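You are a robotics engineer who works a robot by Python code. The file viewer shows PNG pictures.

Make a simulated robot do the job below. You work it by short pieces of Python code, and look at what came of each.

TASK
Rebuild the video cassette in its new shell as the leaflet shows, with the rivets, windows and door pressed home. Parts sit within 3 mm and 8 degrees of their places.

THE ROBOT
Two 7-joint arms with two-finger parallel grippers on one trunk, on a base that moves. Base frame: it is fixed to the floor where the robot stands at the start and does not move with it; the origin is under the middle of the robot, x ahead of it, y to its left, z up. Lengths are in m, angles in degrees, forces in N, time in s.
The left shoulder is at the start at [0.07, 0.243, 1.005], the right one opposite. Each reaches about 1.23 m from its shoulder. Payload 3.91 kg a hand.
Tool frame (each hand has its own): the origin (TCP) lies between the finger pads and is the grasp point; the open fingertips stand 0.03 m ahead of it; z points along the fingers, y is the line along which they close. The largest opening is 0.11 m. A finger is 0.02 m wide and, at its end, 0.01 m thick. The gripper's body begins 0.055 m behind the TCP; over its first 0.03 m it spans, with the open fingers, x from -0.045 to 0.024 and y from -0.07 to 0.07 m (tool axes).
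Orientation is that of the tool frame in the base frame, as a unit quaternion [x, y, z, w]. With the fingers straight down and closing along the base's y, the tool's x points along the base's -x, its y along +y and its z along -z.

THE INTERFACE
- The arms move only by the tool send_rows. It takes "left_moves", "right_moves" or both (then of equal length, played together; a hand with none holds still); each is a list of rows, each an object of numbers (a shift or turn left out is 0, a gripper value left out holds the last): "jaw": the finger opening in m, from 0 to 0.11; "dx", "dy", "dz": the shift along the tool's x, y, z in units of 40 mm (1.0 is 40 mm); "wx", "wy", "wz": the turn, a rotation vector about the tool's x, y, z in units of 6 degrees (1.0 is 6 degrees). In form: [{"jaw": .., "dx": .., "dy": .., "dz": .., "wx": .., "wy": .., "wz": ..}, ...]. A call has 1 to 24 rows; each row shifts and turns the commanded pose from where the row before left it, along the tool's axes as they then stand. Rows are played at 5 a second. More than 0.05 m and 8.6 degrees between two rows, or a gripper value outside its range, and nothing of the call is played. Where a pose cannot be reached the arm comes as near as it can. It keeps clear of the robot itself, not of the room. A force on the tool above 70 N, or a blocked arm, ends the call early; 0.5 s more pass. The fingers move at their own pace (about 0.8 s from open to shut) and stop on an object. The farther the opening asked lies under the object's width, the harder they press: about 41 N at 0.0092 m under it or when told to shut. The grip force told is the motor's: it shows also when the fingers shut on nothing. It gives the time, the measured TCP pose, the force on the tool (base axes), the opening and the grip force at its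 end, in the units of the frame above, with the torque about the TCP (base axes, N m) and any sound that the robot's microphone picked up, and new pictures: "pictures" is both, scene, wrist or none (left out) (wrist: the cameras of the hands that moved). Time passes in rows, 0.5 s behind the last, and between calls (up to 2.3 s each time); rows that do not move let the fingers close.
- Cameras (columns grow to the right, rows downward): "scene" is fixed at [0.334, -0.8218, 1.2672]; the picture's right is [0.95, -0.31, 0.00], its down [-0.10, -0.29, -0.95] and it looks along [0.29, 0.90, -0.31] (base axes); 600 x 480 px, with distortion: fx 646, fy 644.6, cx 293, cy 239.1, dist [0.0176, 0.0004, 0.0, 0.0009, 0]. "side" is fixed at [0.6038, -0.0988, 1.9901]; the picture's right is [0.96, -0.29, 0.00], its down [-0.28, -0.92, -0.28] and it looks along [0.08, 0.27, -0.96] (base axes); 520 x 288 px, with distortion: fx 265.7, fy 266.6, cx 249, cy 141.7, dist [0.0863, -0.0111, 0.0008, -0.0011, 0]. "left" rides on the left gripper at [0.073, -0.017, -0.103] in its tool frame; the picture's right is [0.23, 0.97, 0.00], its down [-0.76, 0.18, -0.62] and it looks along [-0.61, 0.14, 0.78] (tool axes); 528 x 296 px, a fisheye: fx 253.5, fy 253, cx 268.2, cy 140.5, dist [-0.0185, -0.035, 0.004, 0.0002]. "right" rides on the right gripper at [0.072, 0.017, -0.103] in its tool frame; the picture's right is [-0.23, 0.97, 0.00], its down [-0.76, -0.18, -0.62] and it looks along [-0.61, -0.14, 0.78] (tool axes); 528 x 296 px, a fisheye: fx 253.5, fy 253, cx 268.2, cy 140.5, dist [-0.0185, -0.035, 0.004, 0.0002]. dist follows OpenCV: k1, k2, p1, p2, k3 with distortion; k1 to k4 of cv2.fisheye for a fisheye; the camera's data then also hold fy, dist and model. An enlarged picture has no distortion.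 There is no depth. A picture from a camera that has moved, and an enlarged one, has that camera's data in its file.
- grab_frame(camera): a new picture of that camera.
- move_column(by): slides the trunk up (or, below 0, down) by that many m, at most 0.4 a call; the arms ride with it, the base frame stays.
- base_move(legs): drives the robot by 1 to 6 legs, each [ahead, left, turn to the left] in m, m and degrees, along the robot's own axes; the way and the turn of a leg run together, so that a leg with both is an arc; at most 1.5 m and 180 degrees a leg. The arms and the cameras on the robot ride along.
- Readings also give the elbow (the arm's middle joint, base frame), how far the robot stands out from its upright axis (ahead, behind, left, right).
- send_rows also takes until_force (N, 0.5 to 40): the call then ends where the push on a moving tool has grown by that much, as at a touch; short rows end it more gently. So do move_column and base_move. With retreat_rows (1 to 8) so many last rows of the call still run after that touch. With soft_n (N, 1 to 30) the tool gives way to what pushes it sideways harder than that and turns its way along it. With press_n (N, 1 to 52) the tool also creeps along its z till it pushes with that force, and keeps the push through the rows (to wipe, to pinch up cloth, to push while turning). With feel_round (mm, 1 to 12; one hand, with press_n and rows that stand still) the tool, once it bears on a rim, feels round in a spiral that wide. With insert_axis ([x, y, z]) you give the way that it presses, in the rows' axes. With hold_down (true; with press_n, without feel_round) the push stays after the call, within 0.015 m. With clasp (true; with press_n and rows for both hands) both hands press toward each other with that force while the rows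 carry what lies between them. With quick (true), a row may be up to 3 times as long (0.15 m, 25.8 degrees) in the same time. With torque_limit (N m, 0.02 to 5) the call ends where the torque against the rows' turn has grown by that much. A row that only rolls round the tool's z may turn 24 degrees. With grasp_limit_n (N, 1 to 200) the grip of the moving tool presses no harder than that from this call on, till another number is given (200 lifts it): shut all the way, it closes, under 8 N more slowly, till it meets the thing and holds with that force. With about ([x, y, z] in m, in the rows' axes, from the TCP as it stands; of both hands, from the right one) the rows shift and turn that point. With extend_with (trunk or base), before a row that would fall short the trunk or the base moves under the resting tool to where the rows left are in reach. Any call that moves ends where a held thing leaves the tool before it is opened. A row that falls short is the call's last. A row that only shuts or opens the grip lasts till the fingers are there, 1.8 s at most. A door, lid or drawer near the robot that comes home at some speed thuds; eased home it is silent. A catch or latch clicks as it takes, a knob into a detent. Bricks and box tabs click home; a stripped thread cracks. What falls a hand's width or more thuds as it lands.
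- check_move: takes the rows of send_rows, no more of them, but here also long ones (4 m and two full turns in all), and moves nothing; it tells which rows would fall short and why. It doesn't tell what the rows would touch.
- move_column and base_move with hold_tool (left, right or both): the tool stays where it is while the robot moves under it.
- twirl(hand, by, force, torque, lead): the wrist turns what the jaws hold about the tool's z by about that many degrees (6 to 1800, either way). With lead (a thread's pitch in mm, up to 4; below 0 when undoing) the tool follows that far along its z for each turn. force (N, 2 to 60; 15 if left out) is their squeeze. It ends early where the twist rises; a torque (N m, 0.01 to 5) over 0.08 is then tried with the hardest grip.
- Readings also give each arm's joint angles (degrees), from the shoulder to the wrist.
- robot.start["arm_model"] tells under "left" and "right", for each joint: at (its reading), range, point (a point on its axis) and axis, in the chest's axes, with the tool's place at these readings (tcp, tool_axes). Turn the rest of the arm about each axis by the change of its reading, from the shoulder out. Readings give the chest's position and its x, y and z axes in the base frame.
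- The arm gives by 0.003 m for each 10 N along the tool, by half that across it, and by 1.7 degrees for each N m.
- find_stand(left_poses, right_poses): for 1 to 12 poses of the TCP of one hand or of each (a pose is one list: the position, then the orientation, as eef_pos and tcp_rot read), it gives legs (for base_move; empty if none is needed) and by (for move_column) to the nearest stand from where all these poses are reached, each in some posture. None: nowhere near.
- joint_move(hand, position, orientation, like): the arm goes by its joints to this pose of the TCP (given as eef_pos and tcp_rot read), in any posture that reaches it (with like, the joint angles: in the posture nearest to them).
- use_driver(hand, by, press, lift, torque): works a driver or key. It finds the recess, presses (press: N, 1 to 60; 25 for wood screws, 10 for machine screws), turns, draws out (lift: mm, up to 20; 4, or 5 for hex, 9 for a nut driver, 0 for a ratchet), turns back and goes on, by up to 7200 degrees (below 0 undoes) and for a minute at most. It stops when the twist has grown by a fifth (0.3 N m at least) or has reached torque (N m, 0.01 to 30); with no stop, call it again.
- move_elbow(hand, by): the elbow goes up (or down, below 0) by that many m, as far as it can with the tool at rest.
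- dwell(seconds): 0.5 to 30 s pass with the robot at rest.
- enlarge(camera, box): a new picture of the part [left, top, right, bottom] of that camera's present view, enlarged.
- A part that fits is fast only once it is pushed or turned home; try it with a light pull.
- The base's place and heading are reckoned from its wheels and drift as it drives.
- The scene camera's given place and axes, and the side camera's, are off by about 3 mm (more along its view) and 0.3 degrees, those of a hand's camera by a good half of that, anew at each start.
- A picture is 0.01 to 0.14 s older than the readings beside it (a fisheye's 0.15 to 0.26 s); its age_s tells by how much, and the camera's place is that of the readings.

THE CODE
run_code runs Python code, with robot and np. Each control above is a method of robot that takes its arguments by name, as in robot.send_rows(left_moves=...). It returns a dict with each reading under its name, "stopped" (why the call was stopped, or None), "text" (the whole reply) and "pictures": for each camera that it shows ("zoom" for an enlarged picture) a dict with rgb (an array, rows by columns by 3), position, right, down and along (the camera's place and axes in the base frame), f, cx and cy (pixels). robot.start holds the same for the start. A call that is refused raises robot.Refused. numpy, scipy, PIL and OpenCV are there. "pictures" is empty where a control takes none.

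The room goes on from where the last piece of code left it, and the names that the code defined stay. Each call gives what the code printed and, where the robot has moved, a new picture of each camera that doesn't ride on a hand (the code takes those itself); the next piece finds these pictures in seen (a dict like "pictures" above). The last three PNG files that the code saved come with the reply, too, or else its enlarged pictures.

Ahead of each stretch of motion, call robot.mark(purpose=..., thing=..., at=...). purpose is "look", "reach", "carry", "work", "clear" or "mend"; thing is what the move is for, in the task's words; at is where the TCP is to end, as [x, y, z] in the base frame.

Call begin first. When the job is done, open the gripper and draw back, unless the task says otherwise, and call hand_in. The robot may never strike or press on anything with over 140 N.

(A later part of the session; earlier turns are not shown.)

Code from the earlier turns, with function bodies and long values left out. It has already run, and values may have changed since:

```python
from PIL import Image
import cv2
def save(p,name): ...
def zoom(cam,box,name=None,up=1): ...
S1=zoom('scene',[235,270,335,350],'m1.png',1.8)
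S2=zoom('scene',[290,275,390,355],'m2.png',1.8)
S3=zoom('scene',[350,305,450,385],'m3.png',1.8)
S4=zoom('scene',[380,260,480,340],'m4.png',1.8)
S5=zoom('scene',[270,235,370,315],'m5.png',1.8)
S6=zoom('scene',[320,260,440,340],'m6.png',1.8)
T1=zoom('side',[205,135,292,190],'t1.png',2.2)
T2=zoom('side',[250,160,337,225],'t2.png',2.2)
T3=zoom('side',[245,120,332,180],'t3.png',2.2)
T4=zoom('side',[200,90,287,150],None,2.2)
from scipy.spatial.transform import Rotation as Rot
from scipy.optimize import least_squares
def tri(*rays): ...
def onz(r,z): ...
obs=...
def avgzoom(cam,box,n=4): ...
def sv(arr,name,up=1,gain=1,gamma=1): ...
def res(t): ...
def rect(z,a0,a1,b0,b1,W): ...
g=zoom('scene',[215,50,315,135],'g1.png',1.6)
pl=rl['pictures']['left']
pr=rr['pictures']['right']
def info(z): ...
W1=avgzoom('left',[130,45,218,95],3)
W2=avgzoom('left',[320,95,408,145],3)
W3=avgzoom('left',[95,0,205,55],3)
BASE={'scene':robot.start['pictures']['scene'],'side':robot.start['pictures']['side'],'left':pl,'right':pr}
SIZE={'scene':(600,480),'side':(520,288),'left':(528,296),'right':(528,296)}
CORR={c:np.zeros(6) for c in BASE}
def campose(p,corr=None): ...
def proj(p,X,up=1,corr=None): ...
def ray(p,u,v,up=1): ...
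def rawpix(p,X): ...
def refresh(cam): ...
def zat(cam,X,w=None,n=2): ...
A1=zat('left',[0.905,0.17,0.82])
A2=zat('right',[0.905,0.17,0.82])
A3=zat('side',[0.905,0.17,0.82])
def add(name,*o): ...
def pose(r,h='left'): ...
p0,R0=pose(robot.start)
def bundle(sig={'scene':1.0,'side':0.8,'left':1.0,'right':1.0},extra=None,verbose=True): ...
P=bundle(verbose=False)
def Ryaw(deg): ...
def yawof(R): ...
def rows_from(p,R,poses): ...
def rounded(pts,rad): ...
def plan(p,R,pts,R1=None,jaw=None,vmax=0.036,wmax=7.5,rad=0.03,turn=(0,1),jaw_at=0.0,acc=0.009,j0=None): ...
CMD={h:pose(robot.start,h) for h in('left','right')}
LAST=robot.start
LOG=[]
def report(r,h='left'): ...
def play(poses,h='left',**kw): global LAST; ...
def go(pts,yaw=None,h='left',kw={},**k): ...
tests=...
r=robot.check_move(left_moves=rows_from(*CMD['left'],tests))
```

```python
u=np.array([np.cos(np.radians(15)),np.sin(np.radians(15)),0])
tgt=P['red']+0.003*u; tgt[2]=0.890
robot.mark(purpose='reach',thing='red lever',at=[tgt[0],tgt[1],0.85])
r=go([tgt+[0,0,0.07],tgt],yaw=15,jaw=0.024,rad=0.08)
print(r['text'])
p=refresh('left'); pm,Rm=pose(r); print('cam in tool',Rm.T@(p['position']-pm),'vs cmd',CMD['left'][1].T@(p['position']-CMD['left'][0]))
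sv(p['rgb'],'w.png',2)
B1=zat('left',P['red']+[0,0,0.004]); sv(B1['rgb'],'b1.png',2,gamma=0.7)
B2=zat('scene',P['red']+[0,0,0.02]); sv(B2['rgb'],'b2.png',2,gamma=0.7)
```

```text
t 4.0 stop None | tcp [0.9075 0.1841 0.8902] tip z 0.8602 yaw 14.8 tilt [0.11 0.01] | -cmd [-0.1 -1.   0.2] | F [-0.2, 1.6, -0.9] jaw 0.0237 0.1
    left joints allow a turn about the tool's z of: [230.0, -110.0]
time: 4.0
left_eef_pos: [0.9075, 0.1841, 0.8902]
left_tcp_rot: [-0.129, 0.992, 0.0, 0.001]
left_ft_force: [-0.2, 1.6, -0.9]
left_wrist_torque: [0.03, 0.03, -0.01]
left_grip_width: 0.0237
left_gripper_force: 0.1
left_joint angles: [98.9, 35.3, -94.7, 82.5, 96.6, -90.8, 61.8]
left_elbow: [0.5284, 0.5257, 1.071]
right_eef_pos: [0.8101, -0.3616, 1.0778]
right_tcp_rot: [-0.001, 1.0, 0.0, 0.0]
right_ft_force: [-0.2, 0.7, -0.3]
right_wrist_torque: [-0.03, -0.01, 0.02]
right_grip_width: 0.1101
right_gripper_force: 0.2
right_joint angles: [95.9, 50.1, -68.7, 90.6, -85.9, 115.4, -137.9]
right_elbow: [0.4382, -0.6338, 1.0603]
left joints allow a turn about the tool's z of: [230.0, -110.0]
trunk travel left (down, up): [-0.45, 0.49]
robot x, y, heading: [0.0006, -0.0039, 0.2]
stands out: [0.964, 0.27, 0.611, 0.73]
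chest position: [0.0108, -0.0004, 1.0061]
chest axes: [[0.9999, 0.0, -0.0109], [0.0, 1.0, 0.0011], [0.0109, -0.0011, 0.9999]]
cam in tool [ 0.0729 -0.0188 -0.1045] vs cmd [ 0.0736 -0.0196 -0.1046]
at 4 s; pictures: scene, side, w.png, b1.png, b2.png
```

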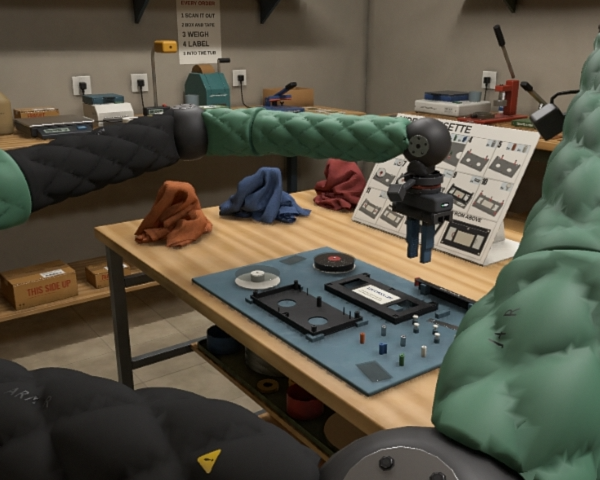

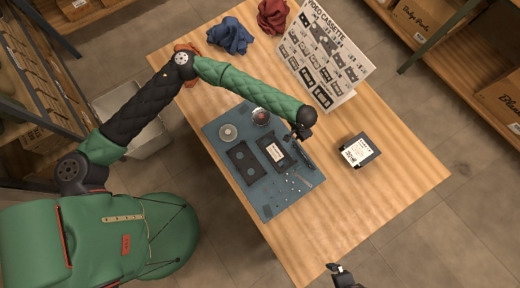

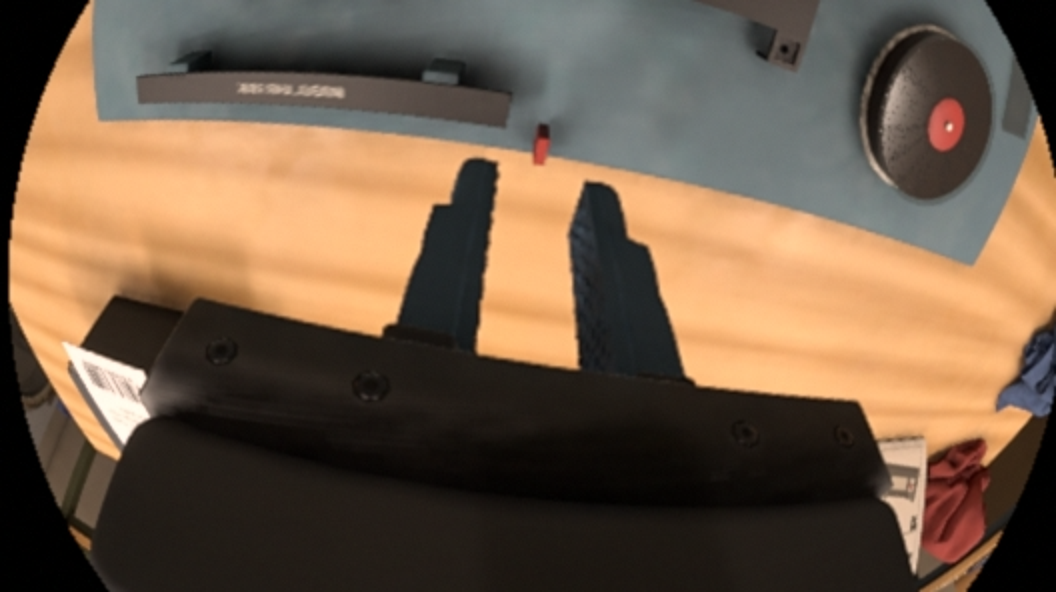

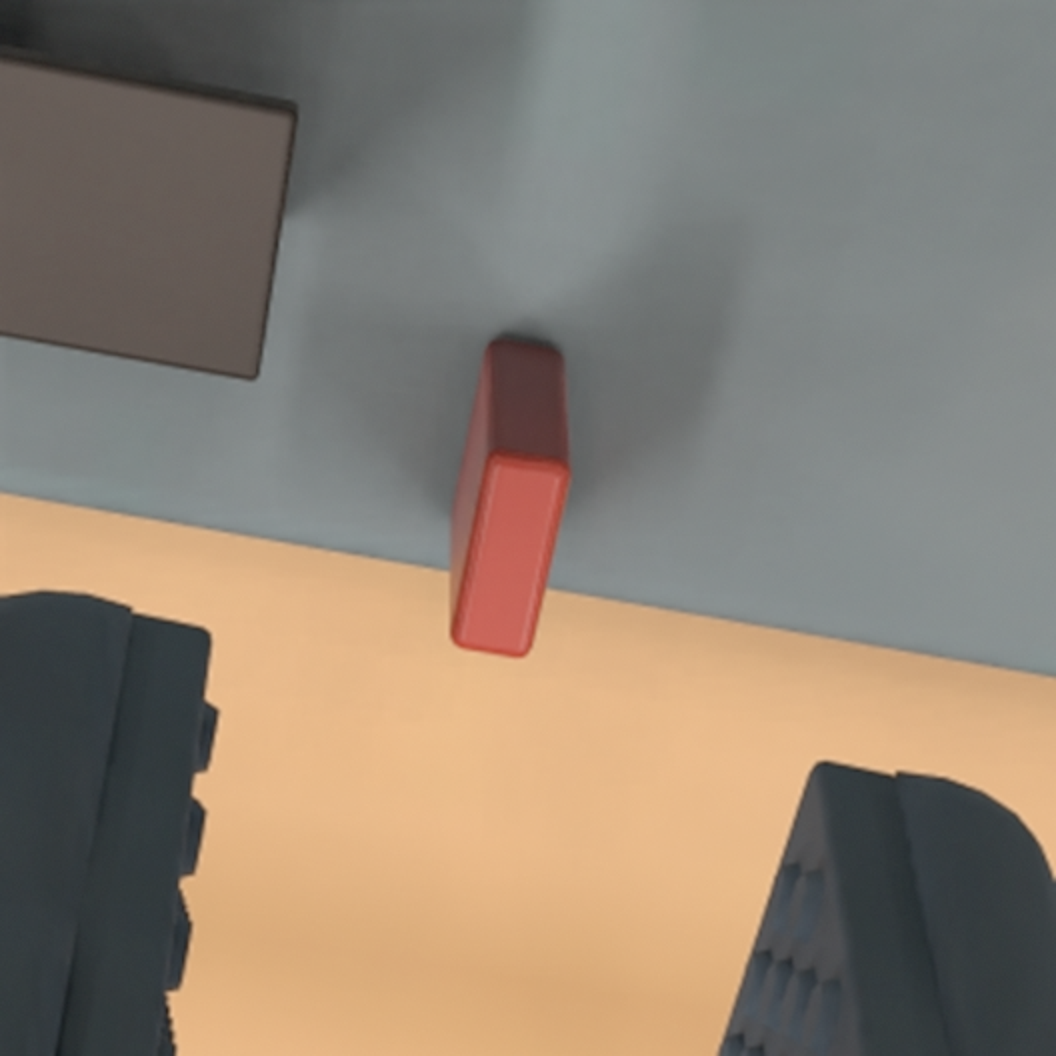

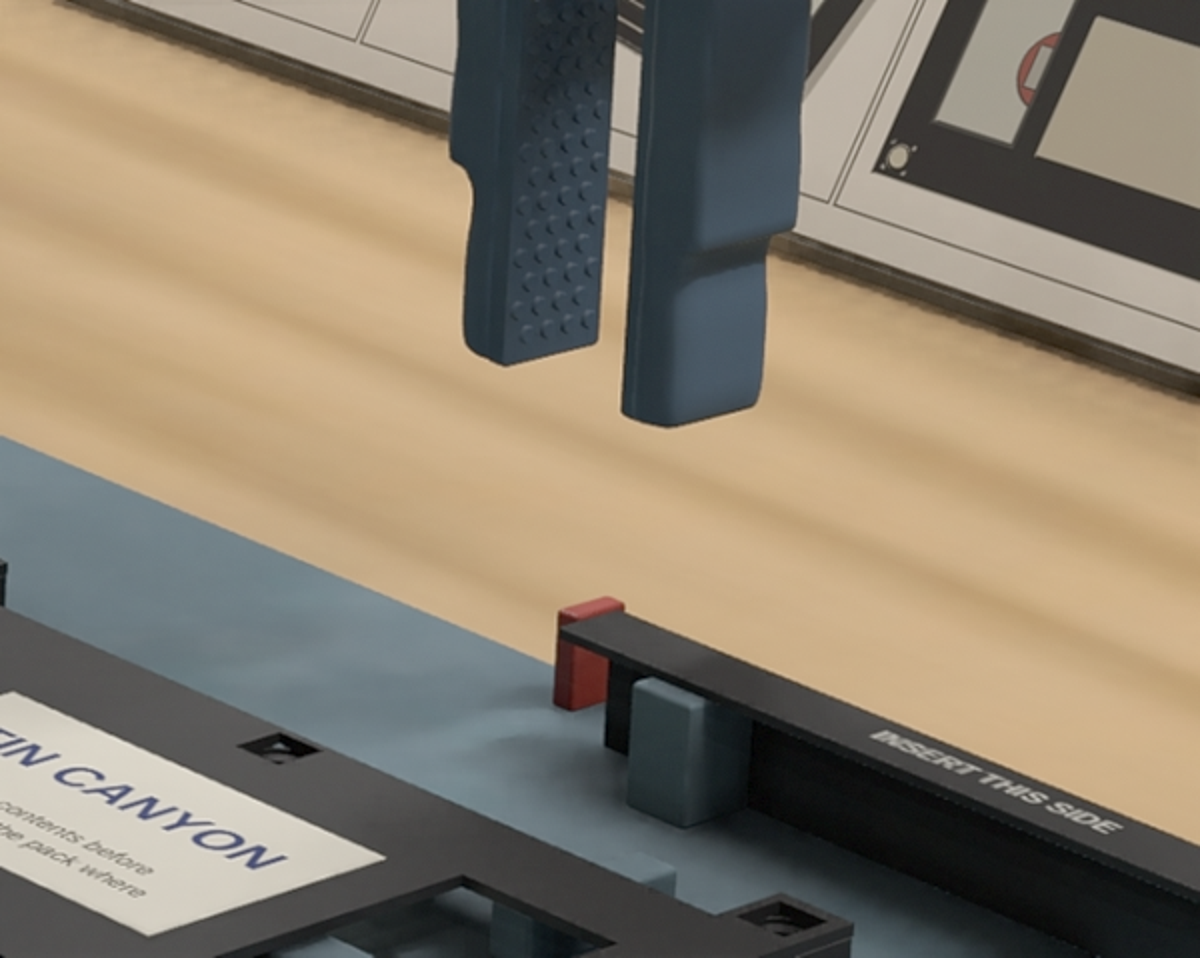

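```python
q=refresh('right'); print(q['position'],pr['position'],q['along'],pr['along'])
MT=[(pl,robot.start),(p,r)]
def nomR(p):
    U,_,Vt=np.linalg.svd(np.stack([p['right'],p['down'],p['along']],1).astype(float)); return U@Vt
def mount():
    Rm=Rot.from_matrix([pose(r)[1].T@nomR(p) for p,r in MT]).mean().as_matrix()
    t=np.array([(nomR(p)@Rm.T).T@(p['position']-pose(r)[0]) for p,r in MT])
    return t.mean(0),Rm,t
MNT=mount(); print(MNT[0],MNT[2])
def toolof(p):
    R=nomR(p)@MNT[1].T; return p['position']-R@MNT[0],R
FOBS=[(W1,618,556,2,pl,.1099,1,-1),(W1,623,846,2,pl,.1099,-1,-1),(W2,418,402,2,pl,.1099,1,1),(W2,282,657,2,pl,.1099,-1,1),
(g,329,659,1.6,pl,.1099,1,1),(g,416,655,1.6,pl,.1099,-1,1),(B1,212,629,2,p,.0237,1,-1),(B1,815,760,2,p,.0237,1,1),(B2,504,366,2,p,.0237,1,1),(B2,598,344,2,p,.0237,-1,1)]
add('door_nl',(B1,297,113,2),(B2,560,627,2)); add('door_fl',(B1,258,380,2),(B2,621,611,2))
add('red',(B1,511,554,2))
B3=zat('left',P['top_fl'],60); sv(B3['rgb'],'b3.png',2,gamma=0.7)
B4=zat('left',[0.94,0.03,0.83],60); sv(B4['rgb'],'b4.png',2,gamma=0.7)
FING=np.array([0,0,0.03,0.0097,0.001])
def fingpt(F,pc,jaw,sx,sy):
    t,R=toolof(pc); return t+R@np.array([F[0]+sx*F[3],F[1]+sy*(jaw/2+F[4]),F[2]])
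def bundle(sig={'scene':1.0,'side':0.8,'left':1.0,'right':2.0},verbose=True):
    global FING
    names=[k for k in obs if len(obs[k])>=2]; cams=list(CORR)
    x0=np.concatenate([CORR[c] for c in cams]+[FING]+[tri(*[ray(*a) for a in obs[k]])[0] for k in names])
    flat=[(i,k,o) for i,k in enumerate(names) for o in obs[k]]
    Rn=np.array([nomR(o[0]) for _,_,o in flat]+[nomR(o[0]) for o in FOBS]); al=[o for _,_,o in flat]+FOBS
    On=np.array([o[0]['position'] for o in al]); ci=np.array([cams.index(o[0]['cam']) for o in al]); pi=np.array([i for i,_,_ in flat])
    K=np.array([[o[0]['f'],o[0]['cx'],o[0]['cy']] for o in al]); uv=np.array([[(o[1]+.5)/o[3]-.5,(o[2]+.5)/o[3]-.5] for o in al])
    sg=np.array([sig[o[0]['cam']] for o in al]); hs=np.array([0.00015*(o[0]['cam']=='left') for o in al]); hs[len(flat):]=0
    def f(x,full=False):
        C=x[:24].reshape(4,6);F=x[24:29];Pp=x[29:].reshape(-1,3)
        X=np.vstack([Pp[pi]]+[fingpt(F,*o[4:]) for o in FOBS])
        Y=np.einsum('nij,ni->nj',Rn,X-On)-C[ci,:3]; Y=np.einsum('nij,ni->nj',Rot.from_rotvec(C[:,3:]).as_matrix()[ci],Y)
        e=K[:,1:]+K[:,:1]*Y[:,:2]/Y[:,2:]-uv
        if full: return e*Y[:,2:]/K[:,:1]*1000
        s=np.hypot(sg,hs*K[:,0]/Y[:,2])
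        pr_=np.concatenate([C[i]/np.repeat((0.003,0.005) if c in('scene','side') else (0.0017,0.003),3) for i,c in enumerate(cams)])
        return np.r_[(e/s[:,None]).ravel(),pr_,(F-[0,0,0.03,0.0097,0.001])/[0.0005,0.0005,0.001,0.0005,0.001]]
    s=least_squares(f,x0,x_scale=1e-3,loss='soft_l1',f_scale=2)
    for i,c in enumerate(cams): CORR[c]=s.x[6*i:6*i+6]
    FING=s.x[24:29]; P=dict(zip(names,s.x[29:].reshape(-1,3)))
    if verbose:
        for c in cams: print(c,CORR[c][:3]*1000,np.degrees(CORR[c][3:]))
        print('FING',FING*1000)
        for k,o,e in zip([k for _,k,_ in flat]+['fing']*len(FOBS),al,f(s.x,True)):
            if np.linalg.norm(e)>(0.5 if o[0]['cam'] in('left','scene') else 1.5): print('  off',k,o[0]['cam'],e.round(1))
    return P
obs['post_m'].pop(1)
P=bundle()
for k in ('red','door_nl','door_fl','post_nl','post_fr','pinB','pinG'): print(k,P[k])
c=[onz(ray(B1,*uv,2),P['red'][2]) for uv in[(488,450),(572,461),(530,659),(450,648)]]
print(np.array(c)); d=(c[2]+c[3]-c[0]-c[1])/2; print(np.linalg.norm(d),np.degrees(np.arctan2(d[1],d[0])),np.linalg.norm(c[1]-c[0]),np.mean(c,0))
print('tool',toolof(p)[0],yawof(toolof(p)[1]))
```

```text
[ 0.738  -0.3456  1.1813] [ 0.7381 -0.3437  1.181 ] [ 0.6049 -0.1415 -0.7836] [ 0.6064 -0.1414 -0.7825]
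[ 0.0723 -0.0188 -0.104 ] [[ 0.0717 -0.0188 -0.1035]
 [ 0.0729 -0.0188 -0.1046]]
scene [ 1.2474 -0.7845 -4.3741] [ 0.1001 -0.1448  0.2991]
side [ 0.7161  0.1297 -0.4878] [0.084  0.0841 0.0519]
left [ 2.0456 -0.9712  2.8035] [-0.0826  0.0561  0.0499]
right [-0.1835  0.6678  0.4144] [-0.026  -0.0324  0.0247]
FING [ 0.0945  0.0641 29.4727  9.6518  0.8635]
red [0.9069 0.1866 0.8238]
door_nl [0.8905 0.1665 0.8298]
door_fl [0.9028 0.1705 0.8293]
post_nl [0.5967 0.2081 0.8288]
post_fr [0.7331 0.0698 0.828 ]
pinB [0.6196 0.1389 0.8247]
pinG [0.6275 0.113  0.8246]
[[0.9026 0.183  0.8238]
 [0.9011 0.187  0.8238]
 [0.9115 0.1903 0.8238]
 [0.913  0.1863 0.8238]]
0.010922522643646125 17.65331833277993 0.004263276145585339 [0.9071 0.1866 0.8238]
tool [0.9069 0.1839 0.8908] 14.878402341863712
at 4 s; pictures: b3.png, b4.png
```

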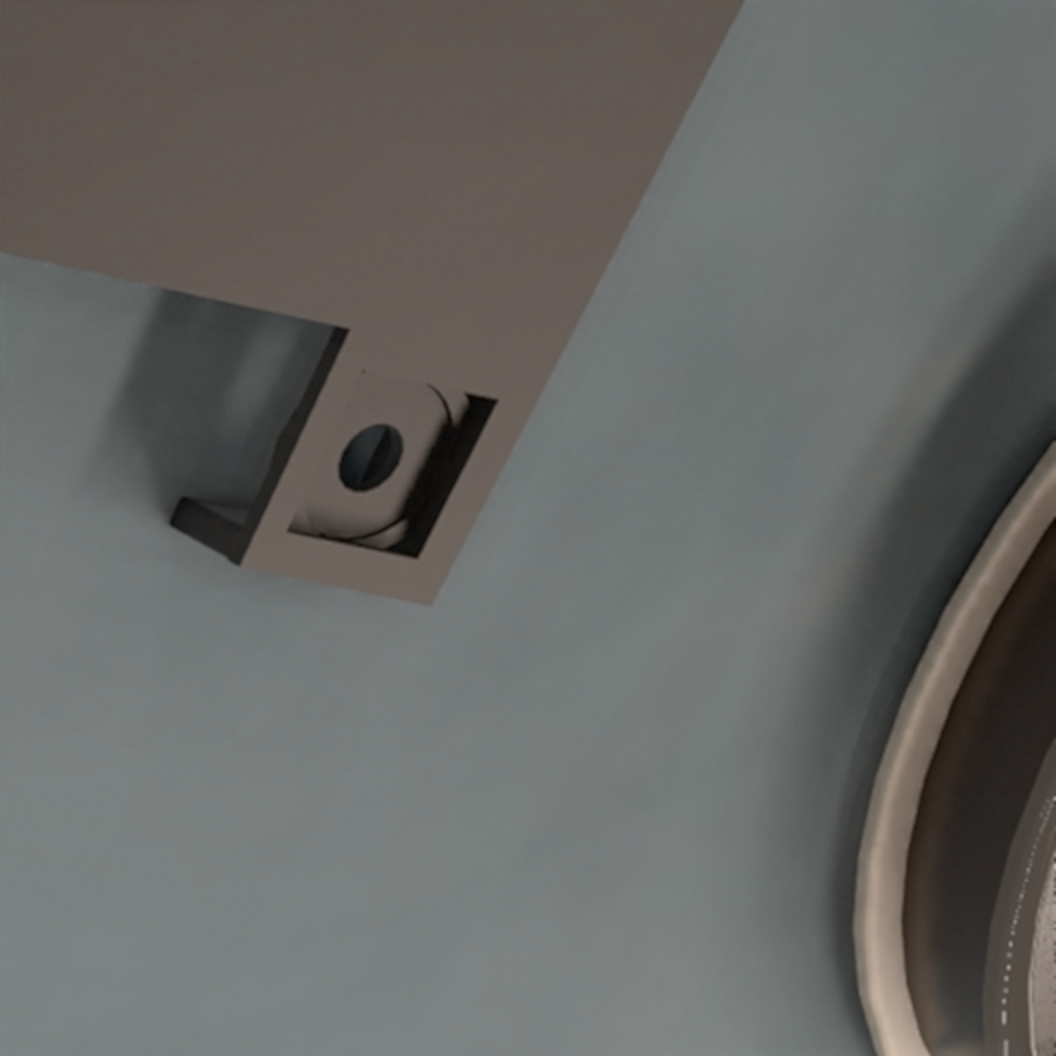

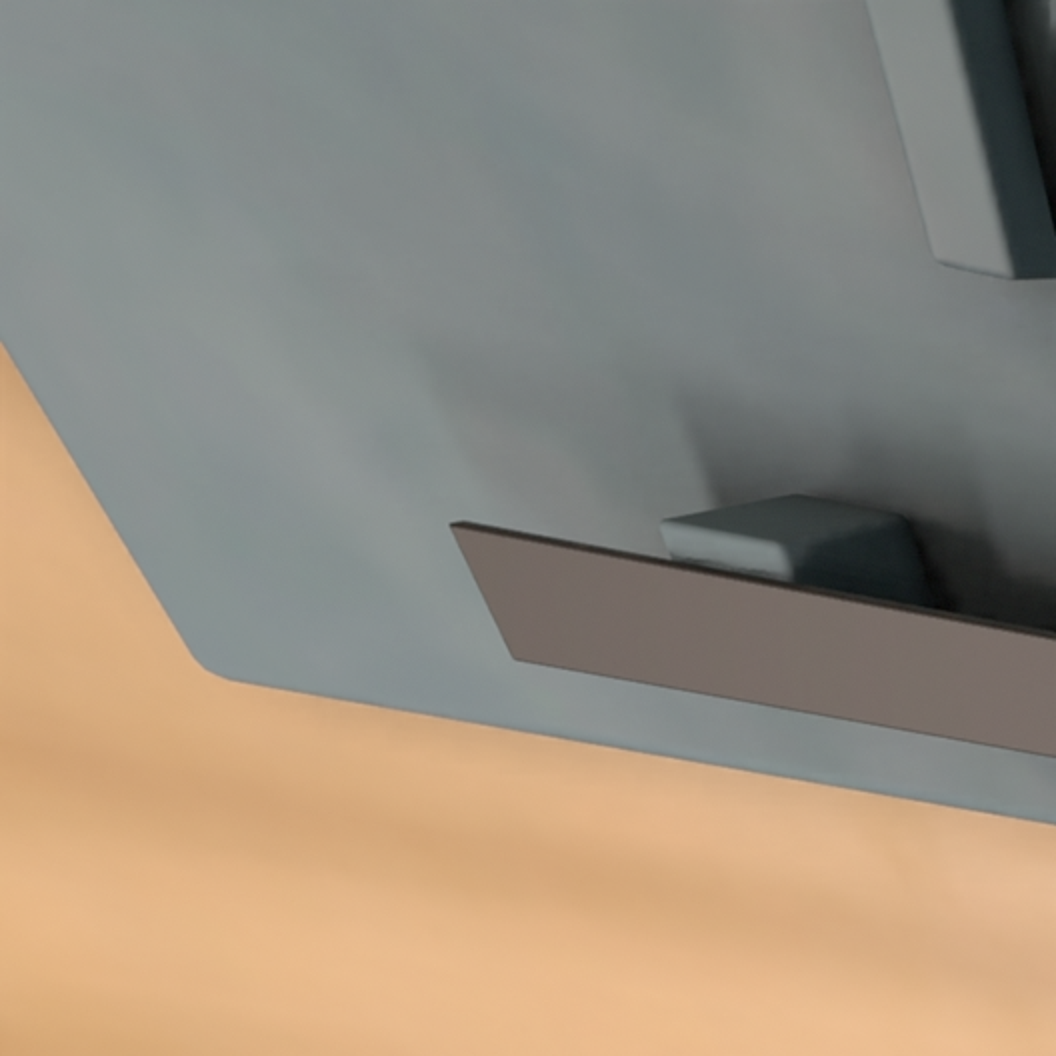

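```python
add('top_fl',(B3,433,605,2)); add('door_nr',(B4,450,524,2),(T3,841,533,2.2)); add('door_fr',(B4,514,659,2),(T3,864,517,2.2))
STOP={}
def skey(p): return (p['cam'],)+tuple(np.round(p['position'],4))+tuple(np.round(p['along'],4))
def campose(p,corr=None):
    R=nomR(p); o=np.array(p['position'],float); d=STOP.get(skey(p))
    if d is not None: o=o+d[:3]; R=Rot.from_rotvec(d[3:]).as_matrix()@R
    c=CORR[p['cam']]
    return o+R@c[:3], R@Rot.from_rotvec(c[3:]).as_matrix()
def toolof(p):
    R=nomR(p); o=np.array(p['position'],float); d=STOP.get(skey(p))
    if d is not None: o=o+d[:3]; R=Rot.from_rotvec(d[3:]).as_matrix()@R
    R=R@MNT[1].T; return o-R@MNT[0],R
LEVEL=[['post_nl','post_fl','post_m','post_fr','post_nr'],['pinB','pinG','pinL1','pinL2','pinR1','pinR2'],['riv1','riv2','riv3','riv4','riv5'],['top_nl','top_nr','top_fl','top_fr'],['lab_nl','lab_nr','lab_fr'],['door_nl','door_nr','door_fl','door_fr'],['steel1','steel2'],['blue','green'],['orange','white'],['win1a','win1b','win1c','win1d'],['sprhole','sprhole2']]
def bundle(sig={'scene':1.0,'side':0.9,'left':1.2,'right':2.0},verbose=True):
    global FING
    names=[k for k in obs if len(obs[k])>=2]; cams=list(CORR)
    flat=[(i,k,o) for i,k in enumerate(names) for o in obs[k]]; al=[o for _,_,o in flat]+FOBS; nf=len(flat)
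    stops=sorted({skey(o[0]) for o in al if o[0]['cam'] in('left','right')}|{skey(o[4]) for o in FOBS}); ns=len(stops)
    x0=np.concatenate([CORR[c] for c in cams]+[FING]+[STOP.get(s,np.zeros(6)) for s in stops]+[P[k] if k in P else tri(*[ray(*a) for a in obs[k]])[0] for k in names])
    Rn=np.array([nomR(o[0]) for o in al]); On=np.array([o[0]['position'] for o in al]); ci=np.array([cams.index(o[0]['cam']) for o in al]); pi=np.array([i for i,_,_ in flat])
    si=np.array([stops.index(skey(o[0])) if o[0]['cam'] in('left','right') else ns for o in al])
    fs=np.array([stops.index(skey(o[4])) for o in FOBS]); fR=np.array([nomR(o[4])@MNT[1].T for o in FOBS]); fO=np.array([o[4]['position'] for o in FOBS]); fj=np.array([o[5:8] for o in FOBS])
    K=np.array([[o[0]['f'],o[0]['cx'],o[0]['cy']] for o in al]); uv=np.array([[(o[1]+.5)/o[3]-.5,(o[2]+.5)/o[3]-.5] for o in al])
    sg=np.array([sig[o[0]['cam']] for o in al]); lv=[[names.index(k) for k in G if k in names] for G in LEVEL]
    cs=np.array([np.repeat((0.003,0.005) if c in('scene','side') else (0.0017,0.003),3) for c in cams])
    def f(x,full=False):
        C=x[:24].reshape(4,6);F=x[24:29];D=np.vstack([x[29:29+6*ns].reshape(-1,6),np.zeros(6)]);Pp=x[29+6*ns:].reshape(-1,3)
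        DR=Rot.from_rotvec(D[:,3:]).as_matrix()
        loc=np.stack([F[0]+fj[:,1]*F[3],F[1]+fj[:,2]*(fj[:,0]/2+F[4]),F[2]+0*fj[:,0]],1)-MNT[0]
        X=np.vstack([Pp[pi],fO+D[fs,:3]+np.einsum('nij,nj->ni',DR[fs]@fR,loc)])
        Y=np.einsum('nij,ni->nj',DR[si]@Rn,X-On-D[si,:3])-C[ci,:3]; Y=np.einsum('nij,ni->nj',Rot.from_rotvec(C[:,3:]).as_matrix()[ci],Y)
        e=K[:,1:]+K[:,:1]*Y[:,:2]/Y[:,2:]-uv
        if full: return e*Y[:,2:]/K[:,:1]*1000
        e=e/sg[:,None]; n=np.linalg.norm(e,axis=1,keepdims=True); e=e/(1+(n/2)**2)**0.25
        return np.concatenate([e.ravel(),(C/cs).ravel(),(F-[0,0,0.03,0.0097,0.001])/[0.0005,0.0005,0.0007,0.0005,0.001],(D[:ns]/np.repeat((0.0005,0.0015),3)).ravel()]+[(Pp[G,2]-Pp[G,2].mean())/0.00007 for G in lv if len(G)>1])
    s=least_squares(f,x0,x_scale=1e-3,max_nfev=30)
    for i,c in enumerate(cams): CORR[c]=s.x[6*i:6*i+6]
    for i,k in enumerate(stops): STOP[k]=s.x[29+6*i:35+6*i]
    FING=s.x[24:29]; P.update(dict(zip(names,s.x[29+6*ns:].reshape(-1,3))))
    if verbose:
        for c in cams: print(c,CORR[c][:3]*1000,np.degrees(CORR[c][3:]))
        for k in stops: print(k[:4],(STOP[k][:3]*1000).round(1),np.degrees(STOP[k][3:]).round(2))
        print('FING',FING*1000)
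        for k,o,e in zip([k for _,k,_ in flat]+['fing']*len(FOBS),al,f(s.x,True)):
            if np.linalg.norm(e)>(0.45 if o[0]['cam'] in('left','scene') else 1.5): print('  off',k,o[0]['cam'],e.round(1))
    return P
P=bundle()
for k in ('red','door_nl','door_fl','post_nl','post_fr','pinB','pinG','holeL','sprhole','blue'): print(k,P[k])
c=[onz(ray(B1,*uv,2),P['red'][2]) for uv in[(488,450),(572,461),(530,659),(450,648)]]
d=(c[2]+c[3]-c[0]-c[1])/2; print(np.linalg.norm(d),np.degrees(np.arctan2(d[1],d[0])),np.linalg.norm(c[1]-c[0]),np.mean(c,0))
t,R=toolof(p);print('tool',t,yawof(R))
for k in('red','door_nl','door_fl'): print(k,R.T@(P[k]-t)*1000)
# lever's height from its near face
for uv,top in(((488,337),c[0]),((563,345),c[1])):
    o,d=ray(B1,*uv,2); s=((top-o)[:2]@d[:2])/(d[:2]@d[:2]); print('bottom',o+s*d)
```

```text
scene [ 0.4478 -2.7483 -2.9773] [ 0.0076 -0.103   0.2231]
side [ 0.5571 -0.0464 -0.628 ] [0.0646 0.095  0.084 ]
left [ 2.1617 -1.2467  3.2047] [-0.096  -0.0466  0.0057]
right [0.0159 0.5069 0.0911] [-0.0103 -0.0279  0.036 ]
('left', np.float64(0.5818), np.float64(0.3418), np.float64(1.2313)) [-0.   0.1 -0.2] [-0.02  0.    0.01]
('left', np.float64(0.8416), np.float64(0.1472), np.float64(0.9946)) [-0.  -0.1  0.1] [ 0.01 -0.02  0.  ]
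('right', np.float64(0.7381), np.float64(-0.3437), np.float64(1.181)) [ 0. -0.  0.] [-0.   -0.   -0.01]
FING [ 0.1052 -0.1216 29.7102  9.65    0.8057]
  off sprhole left [0.  0.5]
  off sprhole right [-1.1  1. ]
  off top_fl scene [-0.8  0.3]
  off fing scene [0.6 0.7]
  off fing scene [0.7 0.4]
red [0.9067 0.1862 0.8244]
door_nl [0.8904 0.1663 0.8302]
door_fl [0.9025 0.1701 0.8302]
post_nl [0.5969 0.2078 0.8289]
post_fr [0.7329 0.0695 0.8289]
pinB [0.6196 0.1385 0.8253]
pinG [0.6276 0.1127 0.8253]
holeL [0.6469 0.18   0.8115]
sprhole [0.8561 0.0365 0.8094]
blue [ 0.7254 -0.0392  0.8248]
0.010866559084577204 17.632635093521053 0.004238852781801455 [0.9069 0.1862 0.8244]
tool [0.9069 0.1839 0.8909] 14.882107999883795
red [-0.1815  2.2883 66.4758]
door_nl [ 20.6713 -12.7785  60.5885]
door_fl [  8.0412 -12.1882  60.6579]
bottom [0.9024 0.1826 0.8093]
bottom [0.9011 0.1864 0.8089]
at 4 s; pictures: none, as the robot has not moved
```

```python
def shellframe():
    global SO,SR,SYAW
    a,b,c_,d=[P[k] for k in('post_nl','post_fl','post_fr','post_nr')]
    ex=(c_+d-a-b)[:2]; ey=(b+c_-a-d)[:2]; e=np.array([-ex[1],ex[0]])*2+ey
    SYAW=np.degrees(np.arctan2(e[1],e[0])); s,c=np.sin(np.radians(SYAW)),np.cos(np.radians(SYAW))
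    SR=np.array([[s,c,0],[-c,s,0],[0,0,1]]); SO=(a+b+c_+d)/4-[0,0,0.0175]
def toS(X): return (np.array(X)-SO)@SR*1000
def frS(X): return SO+np.array(X,float)@SR.T/1000
shellframe(); print(SO,SYAW)
for k in LEVEL[0]+LEVEL[1]+['holeL','holeR']: print(k,toS(P[k]).round(1))
def ortho(z,x0,x1,y0,y1,h,ppm=20,fr=None,grid=5,gamma=0.6,name=None):
    fr=fr or frS
    xs=np.arange(x0,x1,1/ppm);ys=np.arange(y1,y0,-1/ppm);A,B=np.meshgrid(xs,ys)
    uv=proj(z,fr(np.stack([A.ravel(),B.ravel(),0*A.ravel()+h],1))).reshape(*A.shape,2).astype(np.float32)
    im=cv2.remap(np.asarray(z['rgb'],np.float32),uv[...,0],uv[...,1],cv2.INTER_CUBIC)
    im=(np.clip(im/255,0,1)**gamma*255).astype(np.uint8).copy()
    if grid:
        for x in np.arange(np.ceil(x0/grid)*grid,x1,grid):
            for y in np.arange(np.ceil(y0/grid)*grid,y1,grid): cv2.drawMarker(im,(int(round((x-x0)*ppm)),int(round((y1-y)*ppm))),(0,255,0),cv2.MARKER_CROSS,7,1)
            cv2.putText(im,'%g'%x,(int((x-x0)*ppm)-8,12),0,0.4,(255,255,0),1)
        for y in np.arange(np.ceil(y0/grid)*grid,y1,grid): cv2.putText(im,'%g'%y,(0,int((y1-y)*ppm)+4),0,0.4,(255,255,0),1)
    if name: Image.fromarray(im).save(name)
    return im
refresh('scene'); C1=zat('scene',frS([0,-42,5]),n=6)
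u,v=proj(C1,frS([0,-42,5]))[0]; sv(C1['rgb'][int(v)-70:int(v)+70,int(u)-90:int(u)+90],'c1.png',6,gamma=0.5); print(int(u)-90,int(v)-70)
a=ortho(C1,-20,20,-56,-30,6,gamma=0.5); b=ortho(W3,-20,20,-56,-30,6,gamma=0.5); Image.fromarray(np.vstack([a,b])).save('c2.png')
```

```text
[0.6649 0.1385 0.8114] 17.34172982829287
post_nl [-86.3 -44.3  17.5]
post_fl [-86.2  44.3  17.5]
post_m [ 0.  31.9 17.5]
post_fr [86.2 44.4 17.5]
post_nr [ 86.3 -44.4  17.5]
pinB [-13.5 -43.2  13.9]
pinG [ 13.5 -43.3  13.9]
pinL1 [-70.8  43.2  13.9]
pinL2 [-51.9  45.2  13.9]
pinR1 [70.7 42.9 13.9]
pinR2 [51.7 45.2 13.9]
holeL [-44.9  -4.9   0.1]
holeR [44.9 -5.  -0.1]
209 169
at 4 s; pictures: c1.png, c2.png
```

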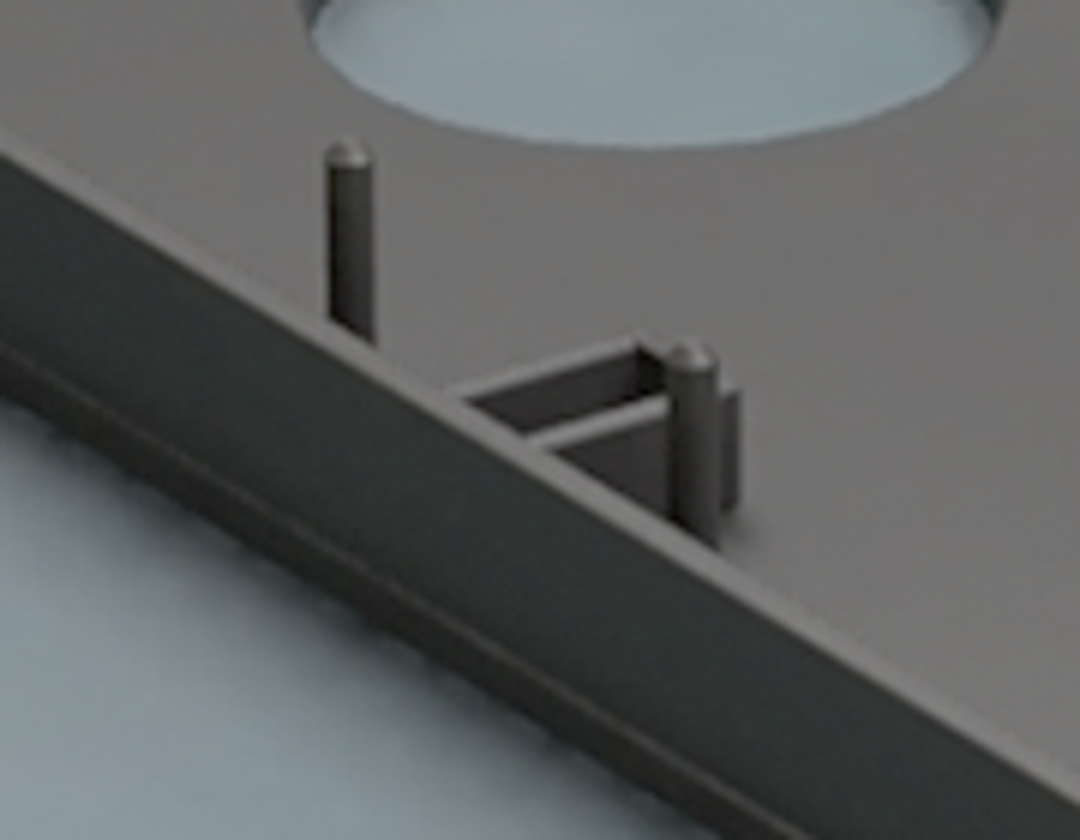

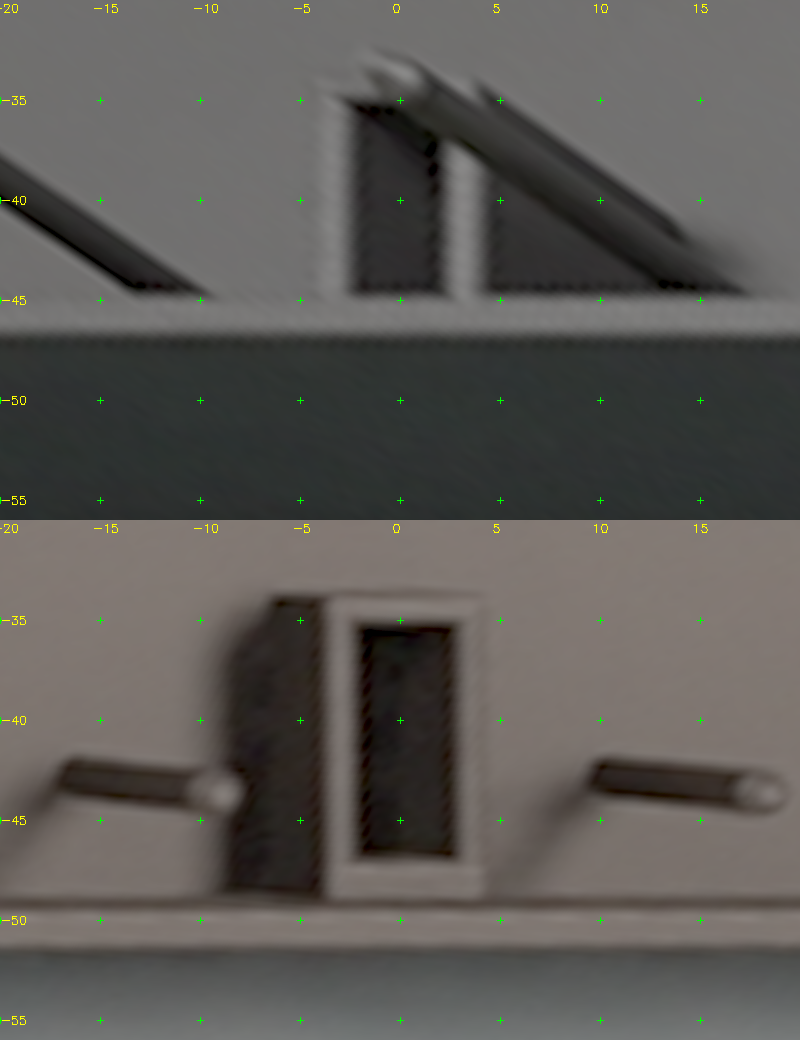

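```python
def dirv(deg): return np.array([np.cos(np.radians(deg)),np.sin(np.radians(deg)),0])
ERR=toolof(p)[0]-CMD['left'][0]
red=np.array([0.9069,0.1862,0.8244])
des=red+0.0098*dirv(17.6)+[0,0,0.0297-0.007]
robot.mark(purpose='reach',thing='red lever',at=list(des))
r=go([des-ERR+[0,0,0.02],des-ERR],yaw=17.7,jaw=0.012,vmax=0.015,acc=0.005,turn=(0,0.5),rad=0.01)
def here():
    p=refresh('left'); MT.append((p,LAST)); t,R=toolof(p); pm,Rm=pose(LAST)
    print('tool(cam)',t,'yaw %.2f'%yawof(R),'tilt',np.degrees(R[:2,2]).round(2),'-cmd',((t-CMD['left'][0])*1000).round(1),'-read',((t-pm)*1000).round(1)); return p,t,R
p,t,R=here()
D1=zat('left',red,50); sv(D1['rgb'],'d1.png',2,gamma=0.7)
D2=zat('scene',red); sv(D2['rgb'],'d2.png',2,gamma=0.7)
```

```text
t 5.6 stop None | tcp [0.9156 0.1916 0.8475] tip z 0.8175 yaw 17.5 tilt [-0.24  0.08] | -cmd [-1.3  1.2  1.3] | F [0.2, -0.2, 0.9] jaw 0.0121 0.1
    left joints allow a turn about the tool's z of: [230.0, -110.0]
tool(cam) [0.9154 0.1926 0.8469] yaw 17.57 tilt [-0.17  0.23] -cmd [-1.5  2.3  0.6] -read [-0.2  1.  -0.6]
at 6 s; pictures: scene, side, d1.png, d2.png
```

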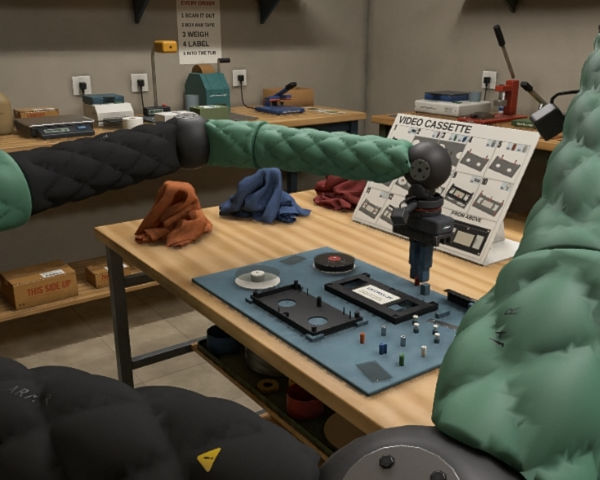

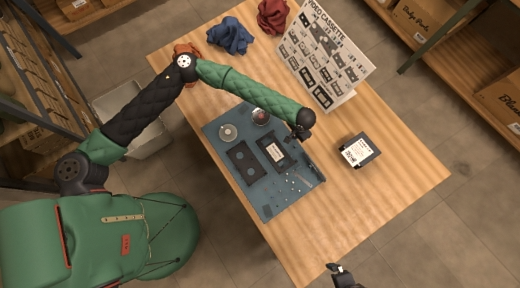

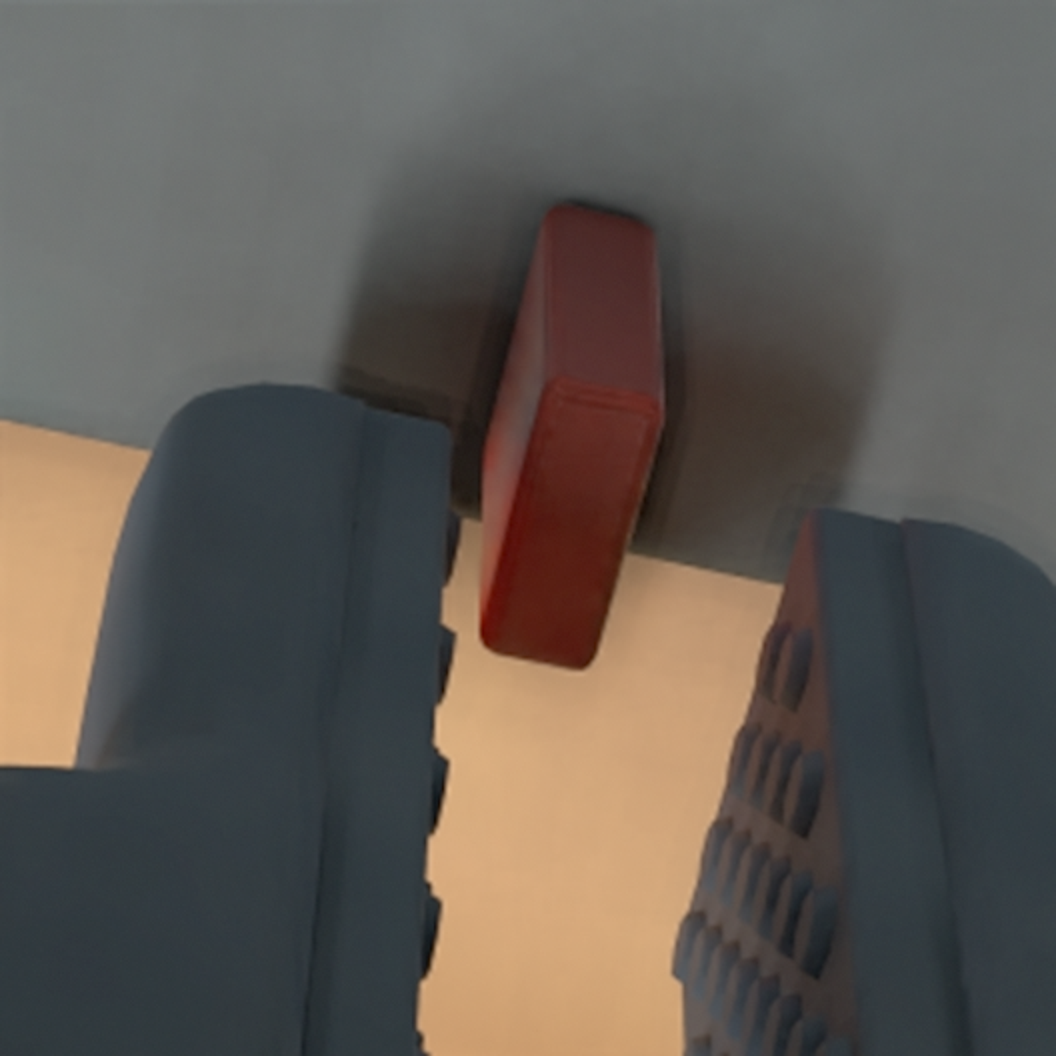

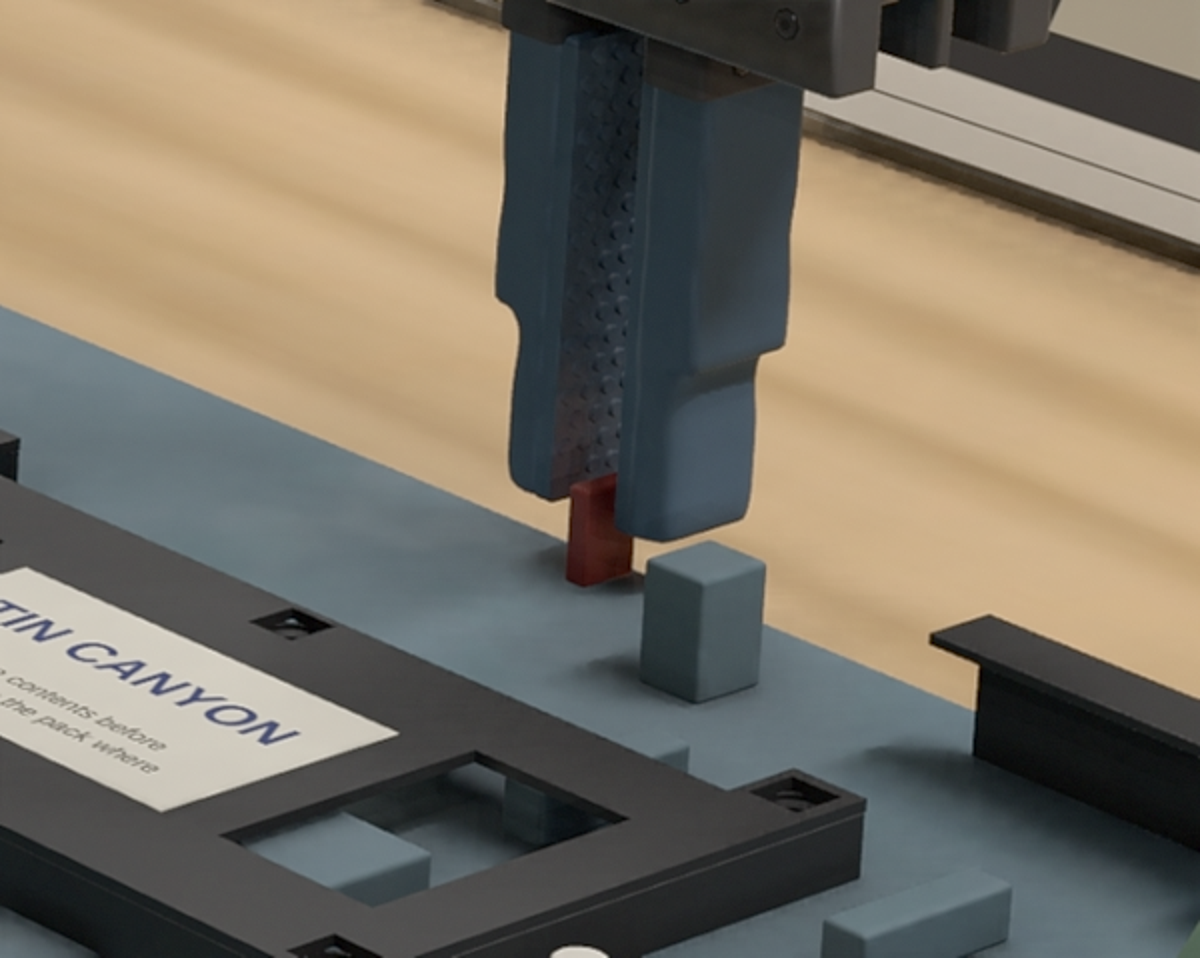

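```python
print(r['text'])
refresh('side')
E1=zat('side',[0.93,0.03,0.82],110); sv(E1['rgb'],'e1.png',2,gamma=0.7)
sv(p['rgb'],'w.png',2)
refresh('right'); E2=zat('right',[0.94,0.03,0.82],40); sv(E2['rgb'],'e2.png',2,gamma=0.7)
```

```text
time: 5.6
left_eef_pos: [0.9156, 0.1916, 0.8475]
left_tcp_rot: [-0.152, 0.988, 0.001, -0.002]
left_ft_force: [0.2, -0.2, 0.9]
left_wrist_torque: [0.01, 0.0, 0.02]
left_grip_width: 0.0121
left_gripper_force: 0.1
left_joint angles: [96.4, 35.3, -95.9, 81.5, 95.0, -88.4, 63.5]
left_elbow: [0.5321, 0.5256, 1.0562]
right_eef_pos: [0.81, -0.3616, 1.0778]
right_tcp_rot: [-0.001, 1.0, 0.0, 0.0]
right_ft_force: [1.0, 1.1, -1.0]
right_wrist_torque: [0.03, 0.0, 0.01]
right_grip_width: 0.1101
right_gripper_force: 0.0
right_joint angles: [95.8, 50.2, -68.8, 90.7, -86.0, 115.2, -137.9]
right_elbow: [0.4407, -0.6377, 1.0595]
left joints allow a turn about the tool's z of: [230.0, -110.0]
trunk travel left (down, up): [-0.45, 0.49]
robot x, y, heading: [0.0006, -0.0039, 0.2]
stands out: [0.973, 0.27, 0.612, 0.731]
chest position: [0.0112, -0.0013, 1.0077]
chest axes: [[0.9999, 0.0, -0.011], [0.0, 1.0, 0.0011], [0.011, -0.0011, 0.9999]]
at 6 s; pictures: e1.png, w.png, e2.png
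```

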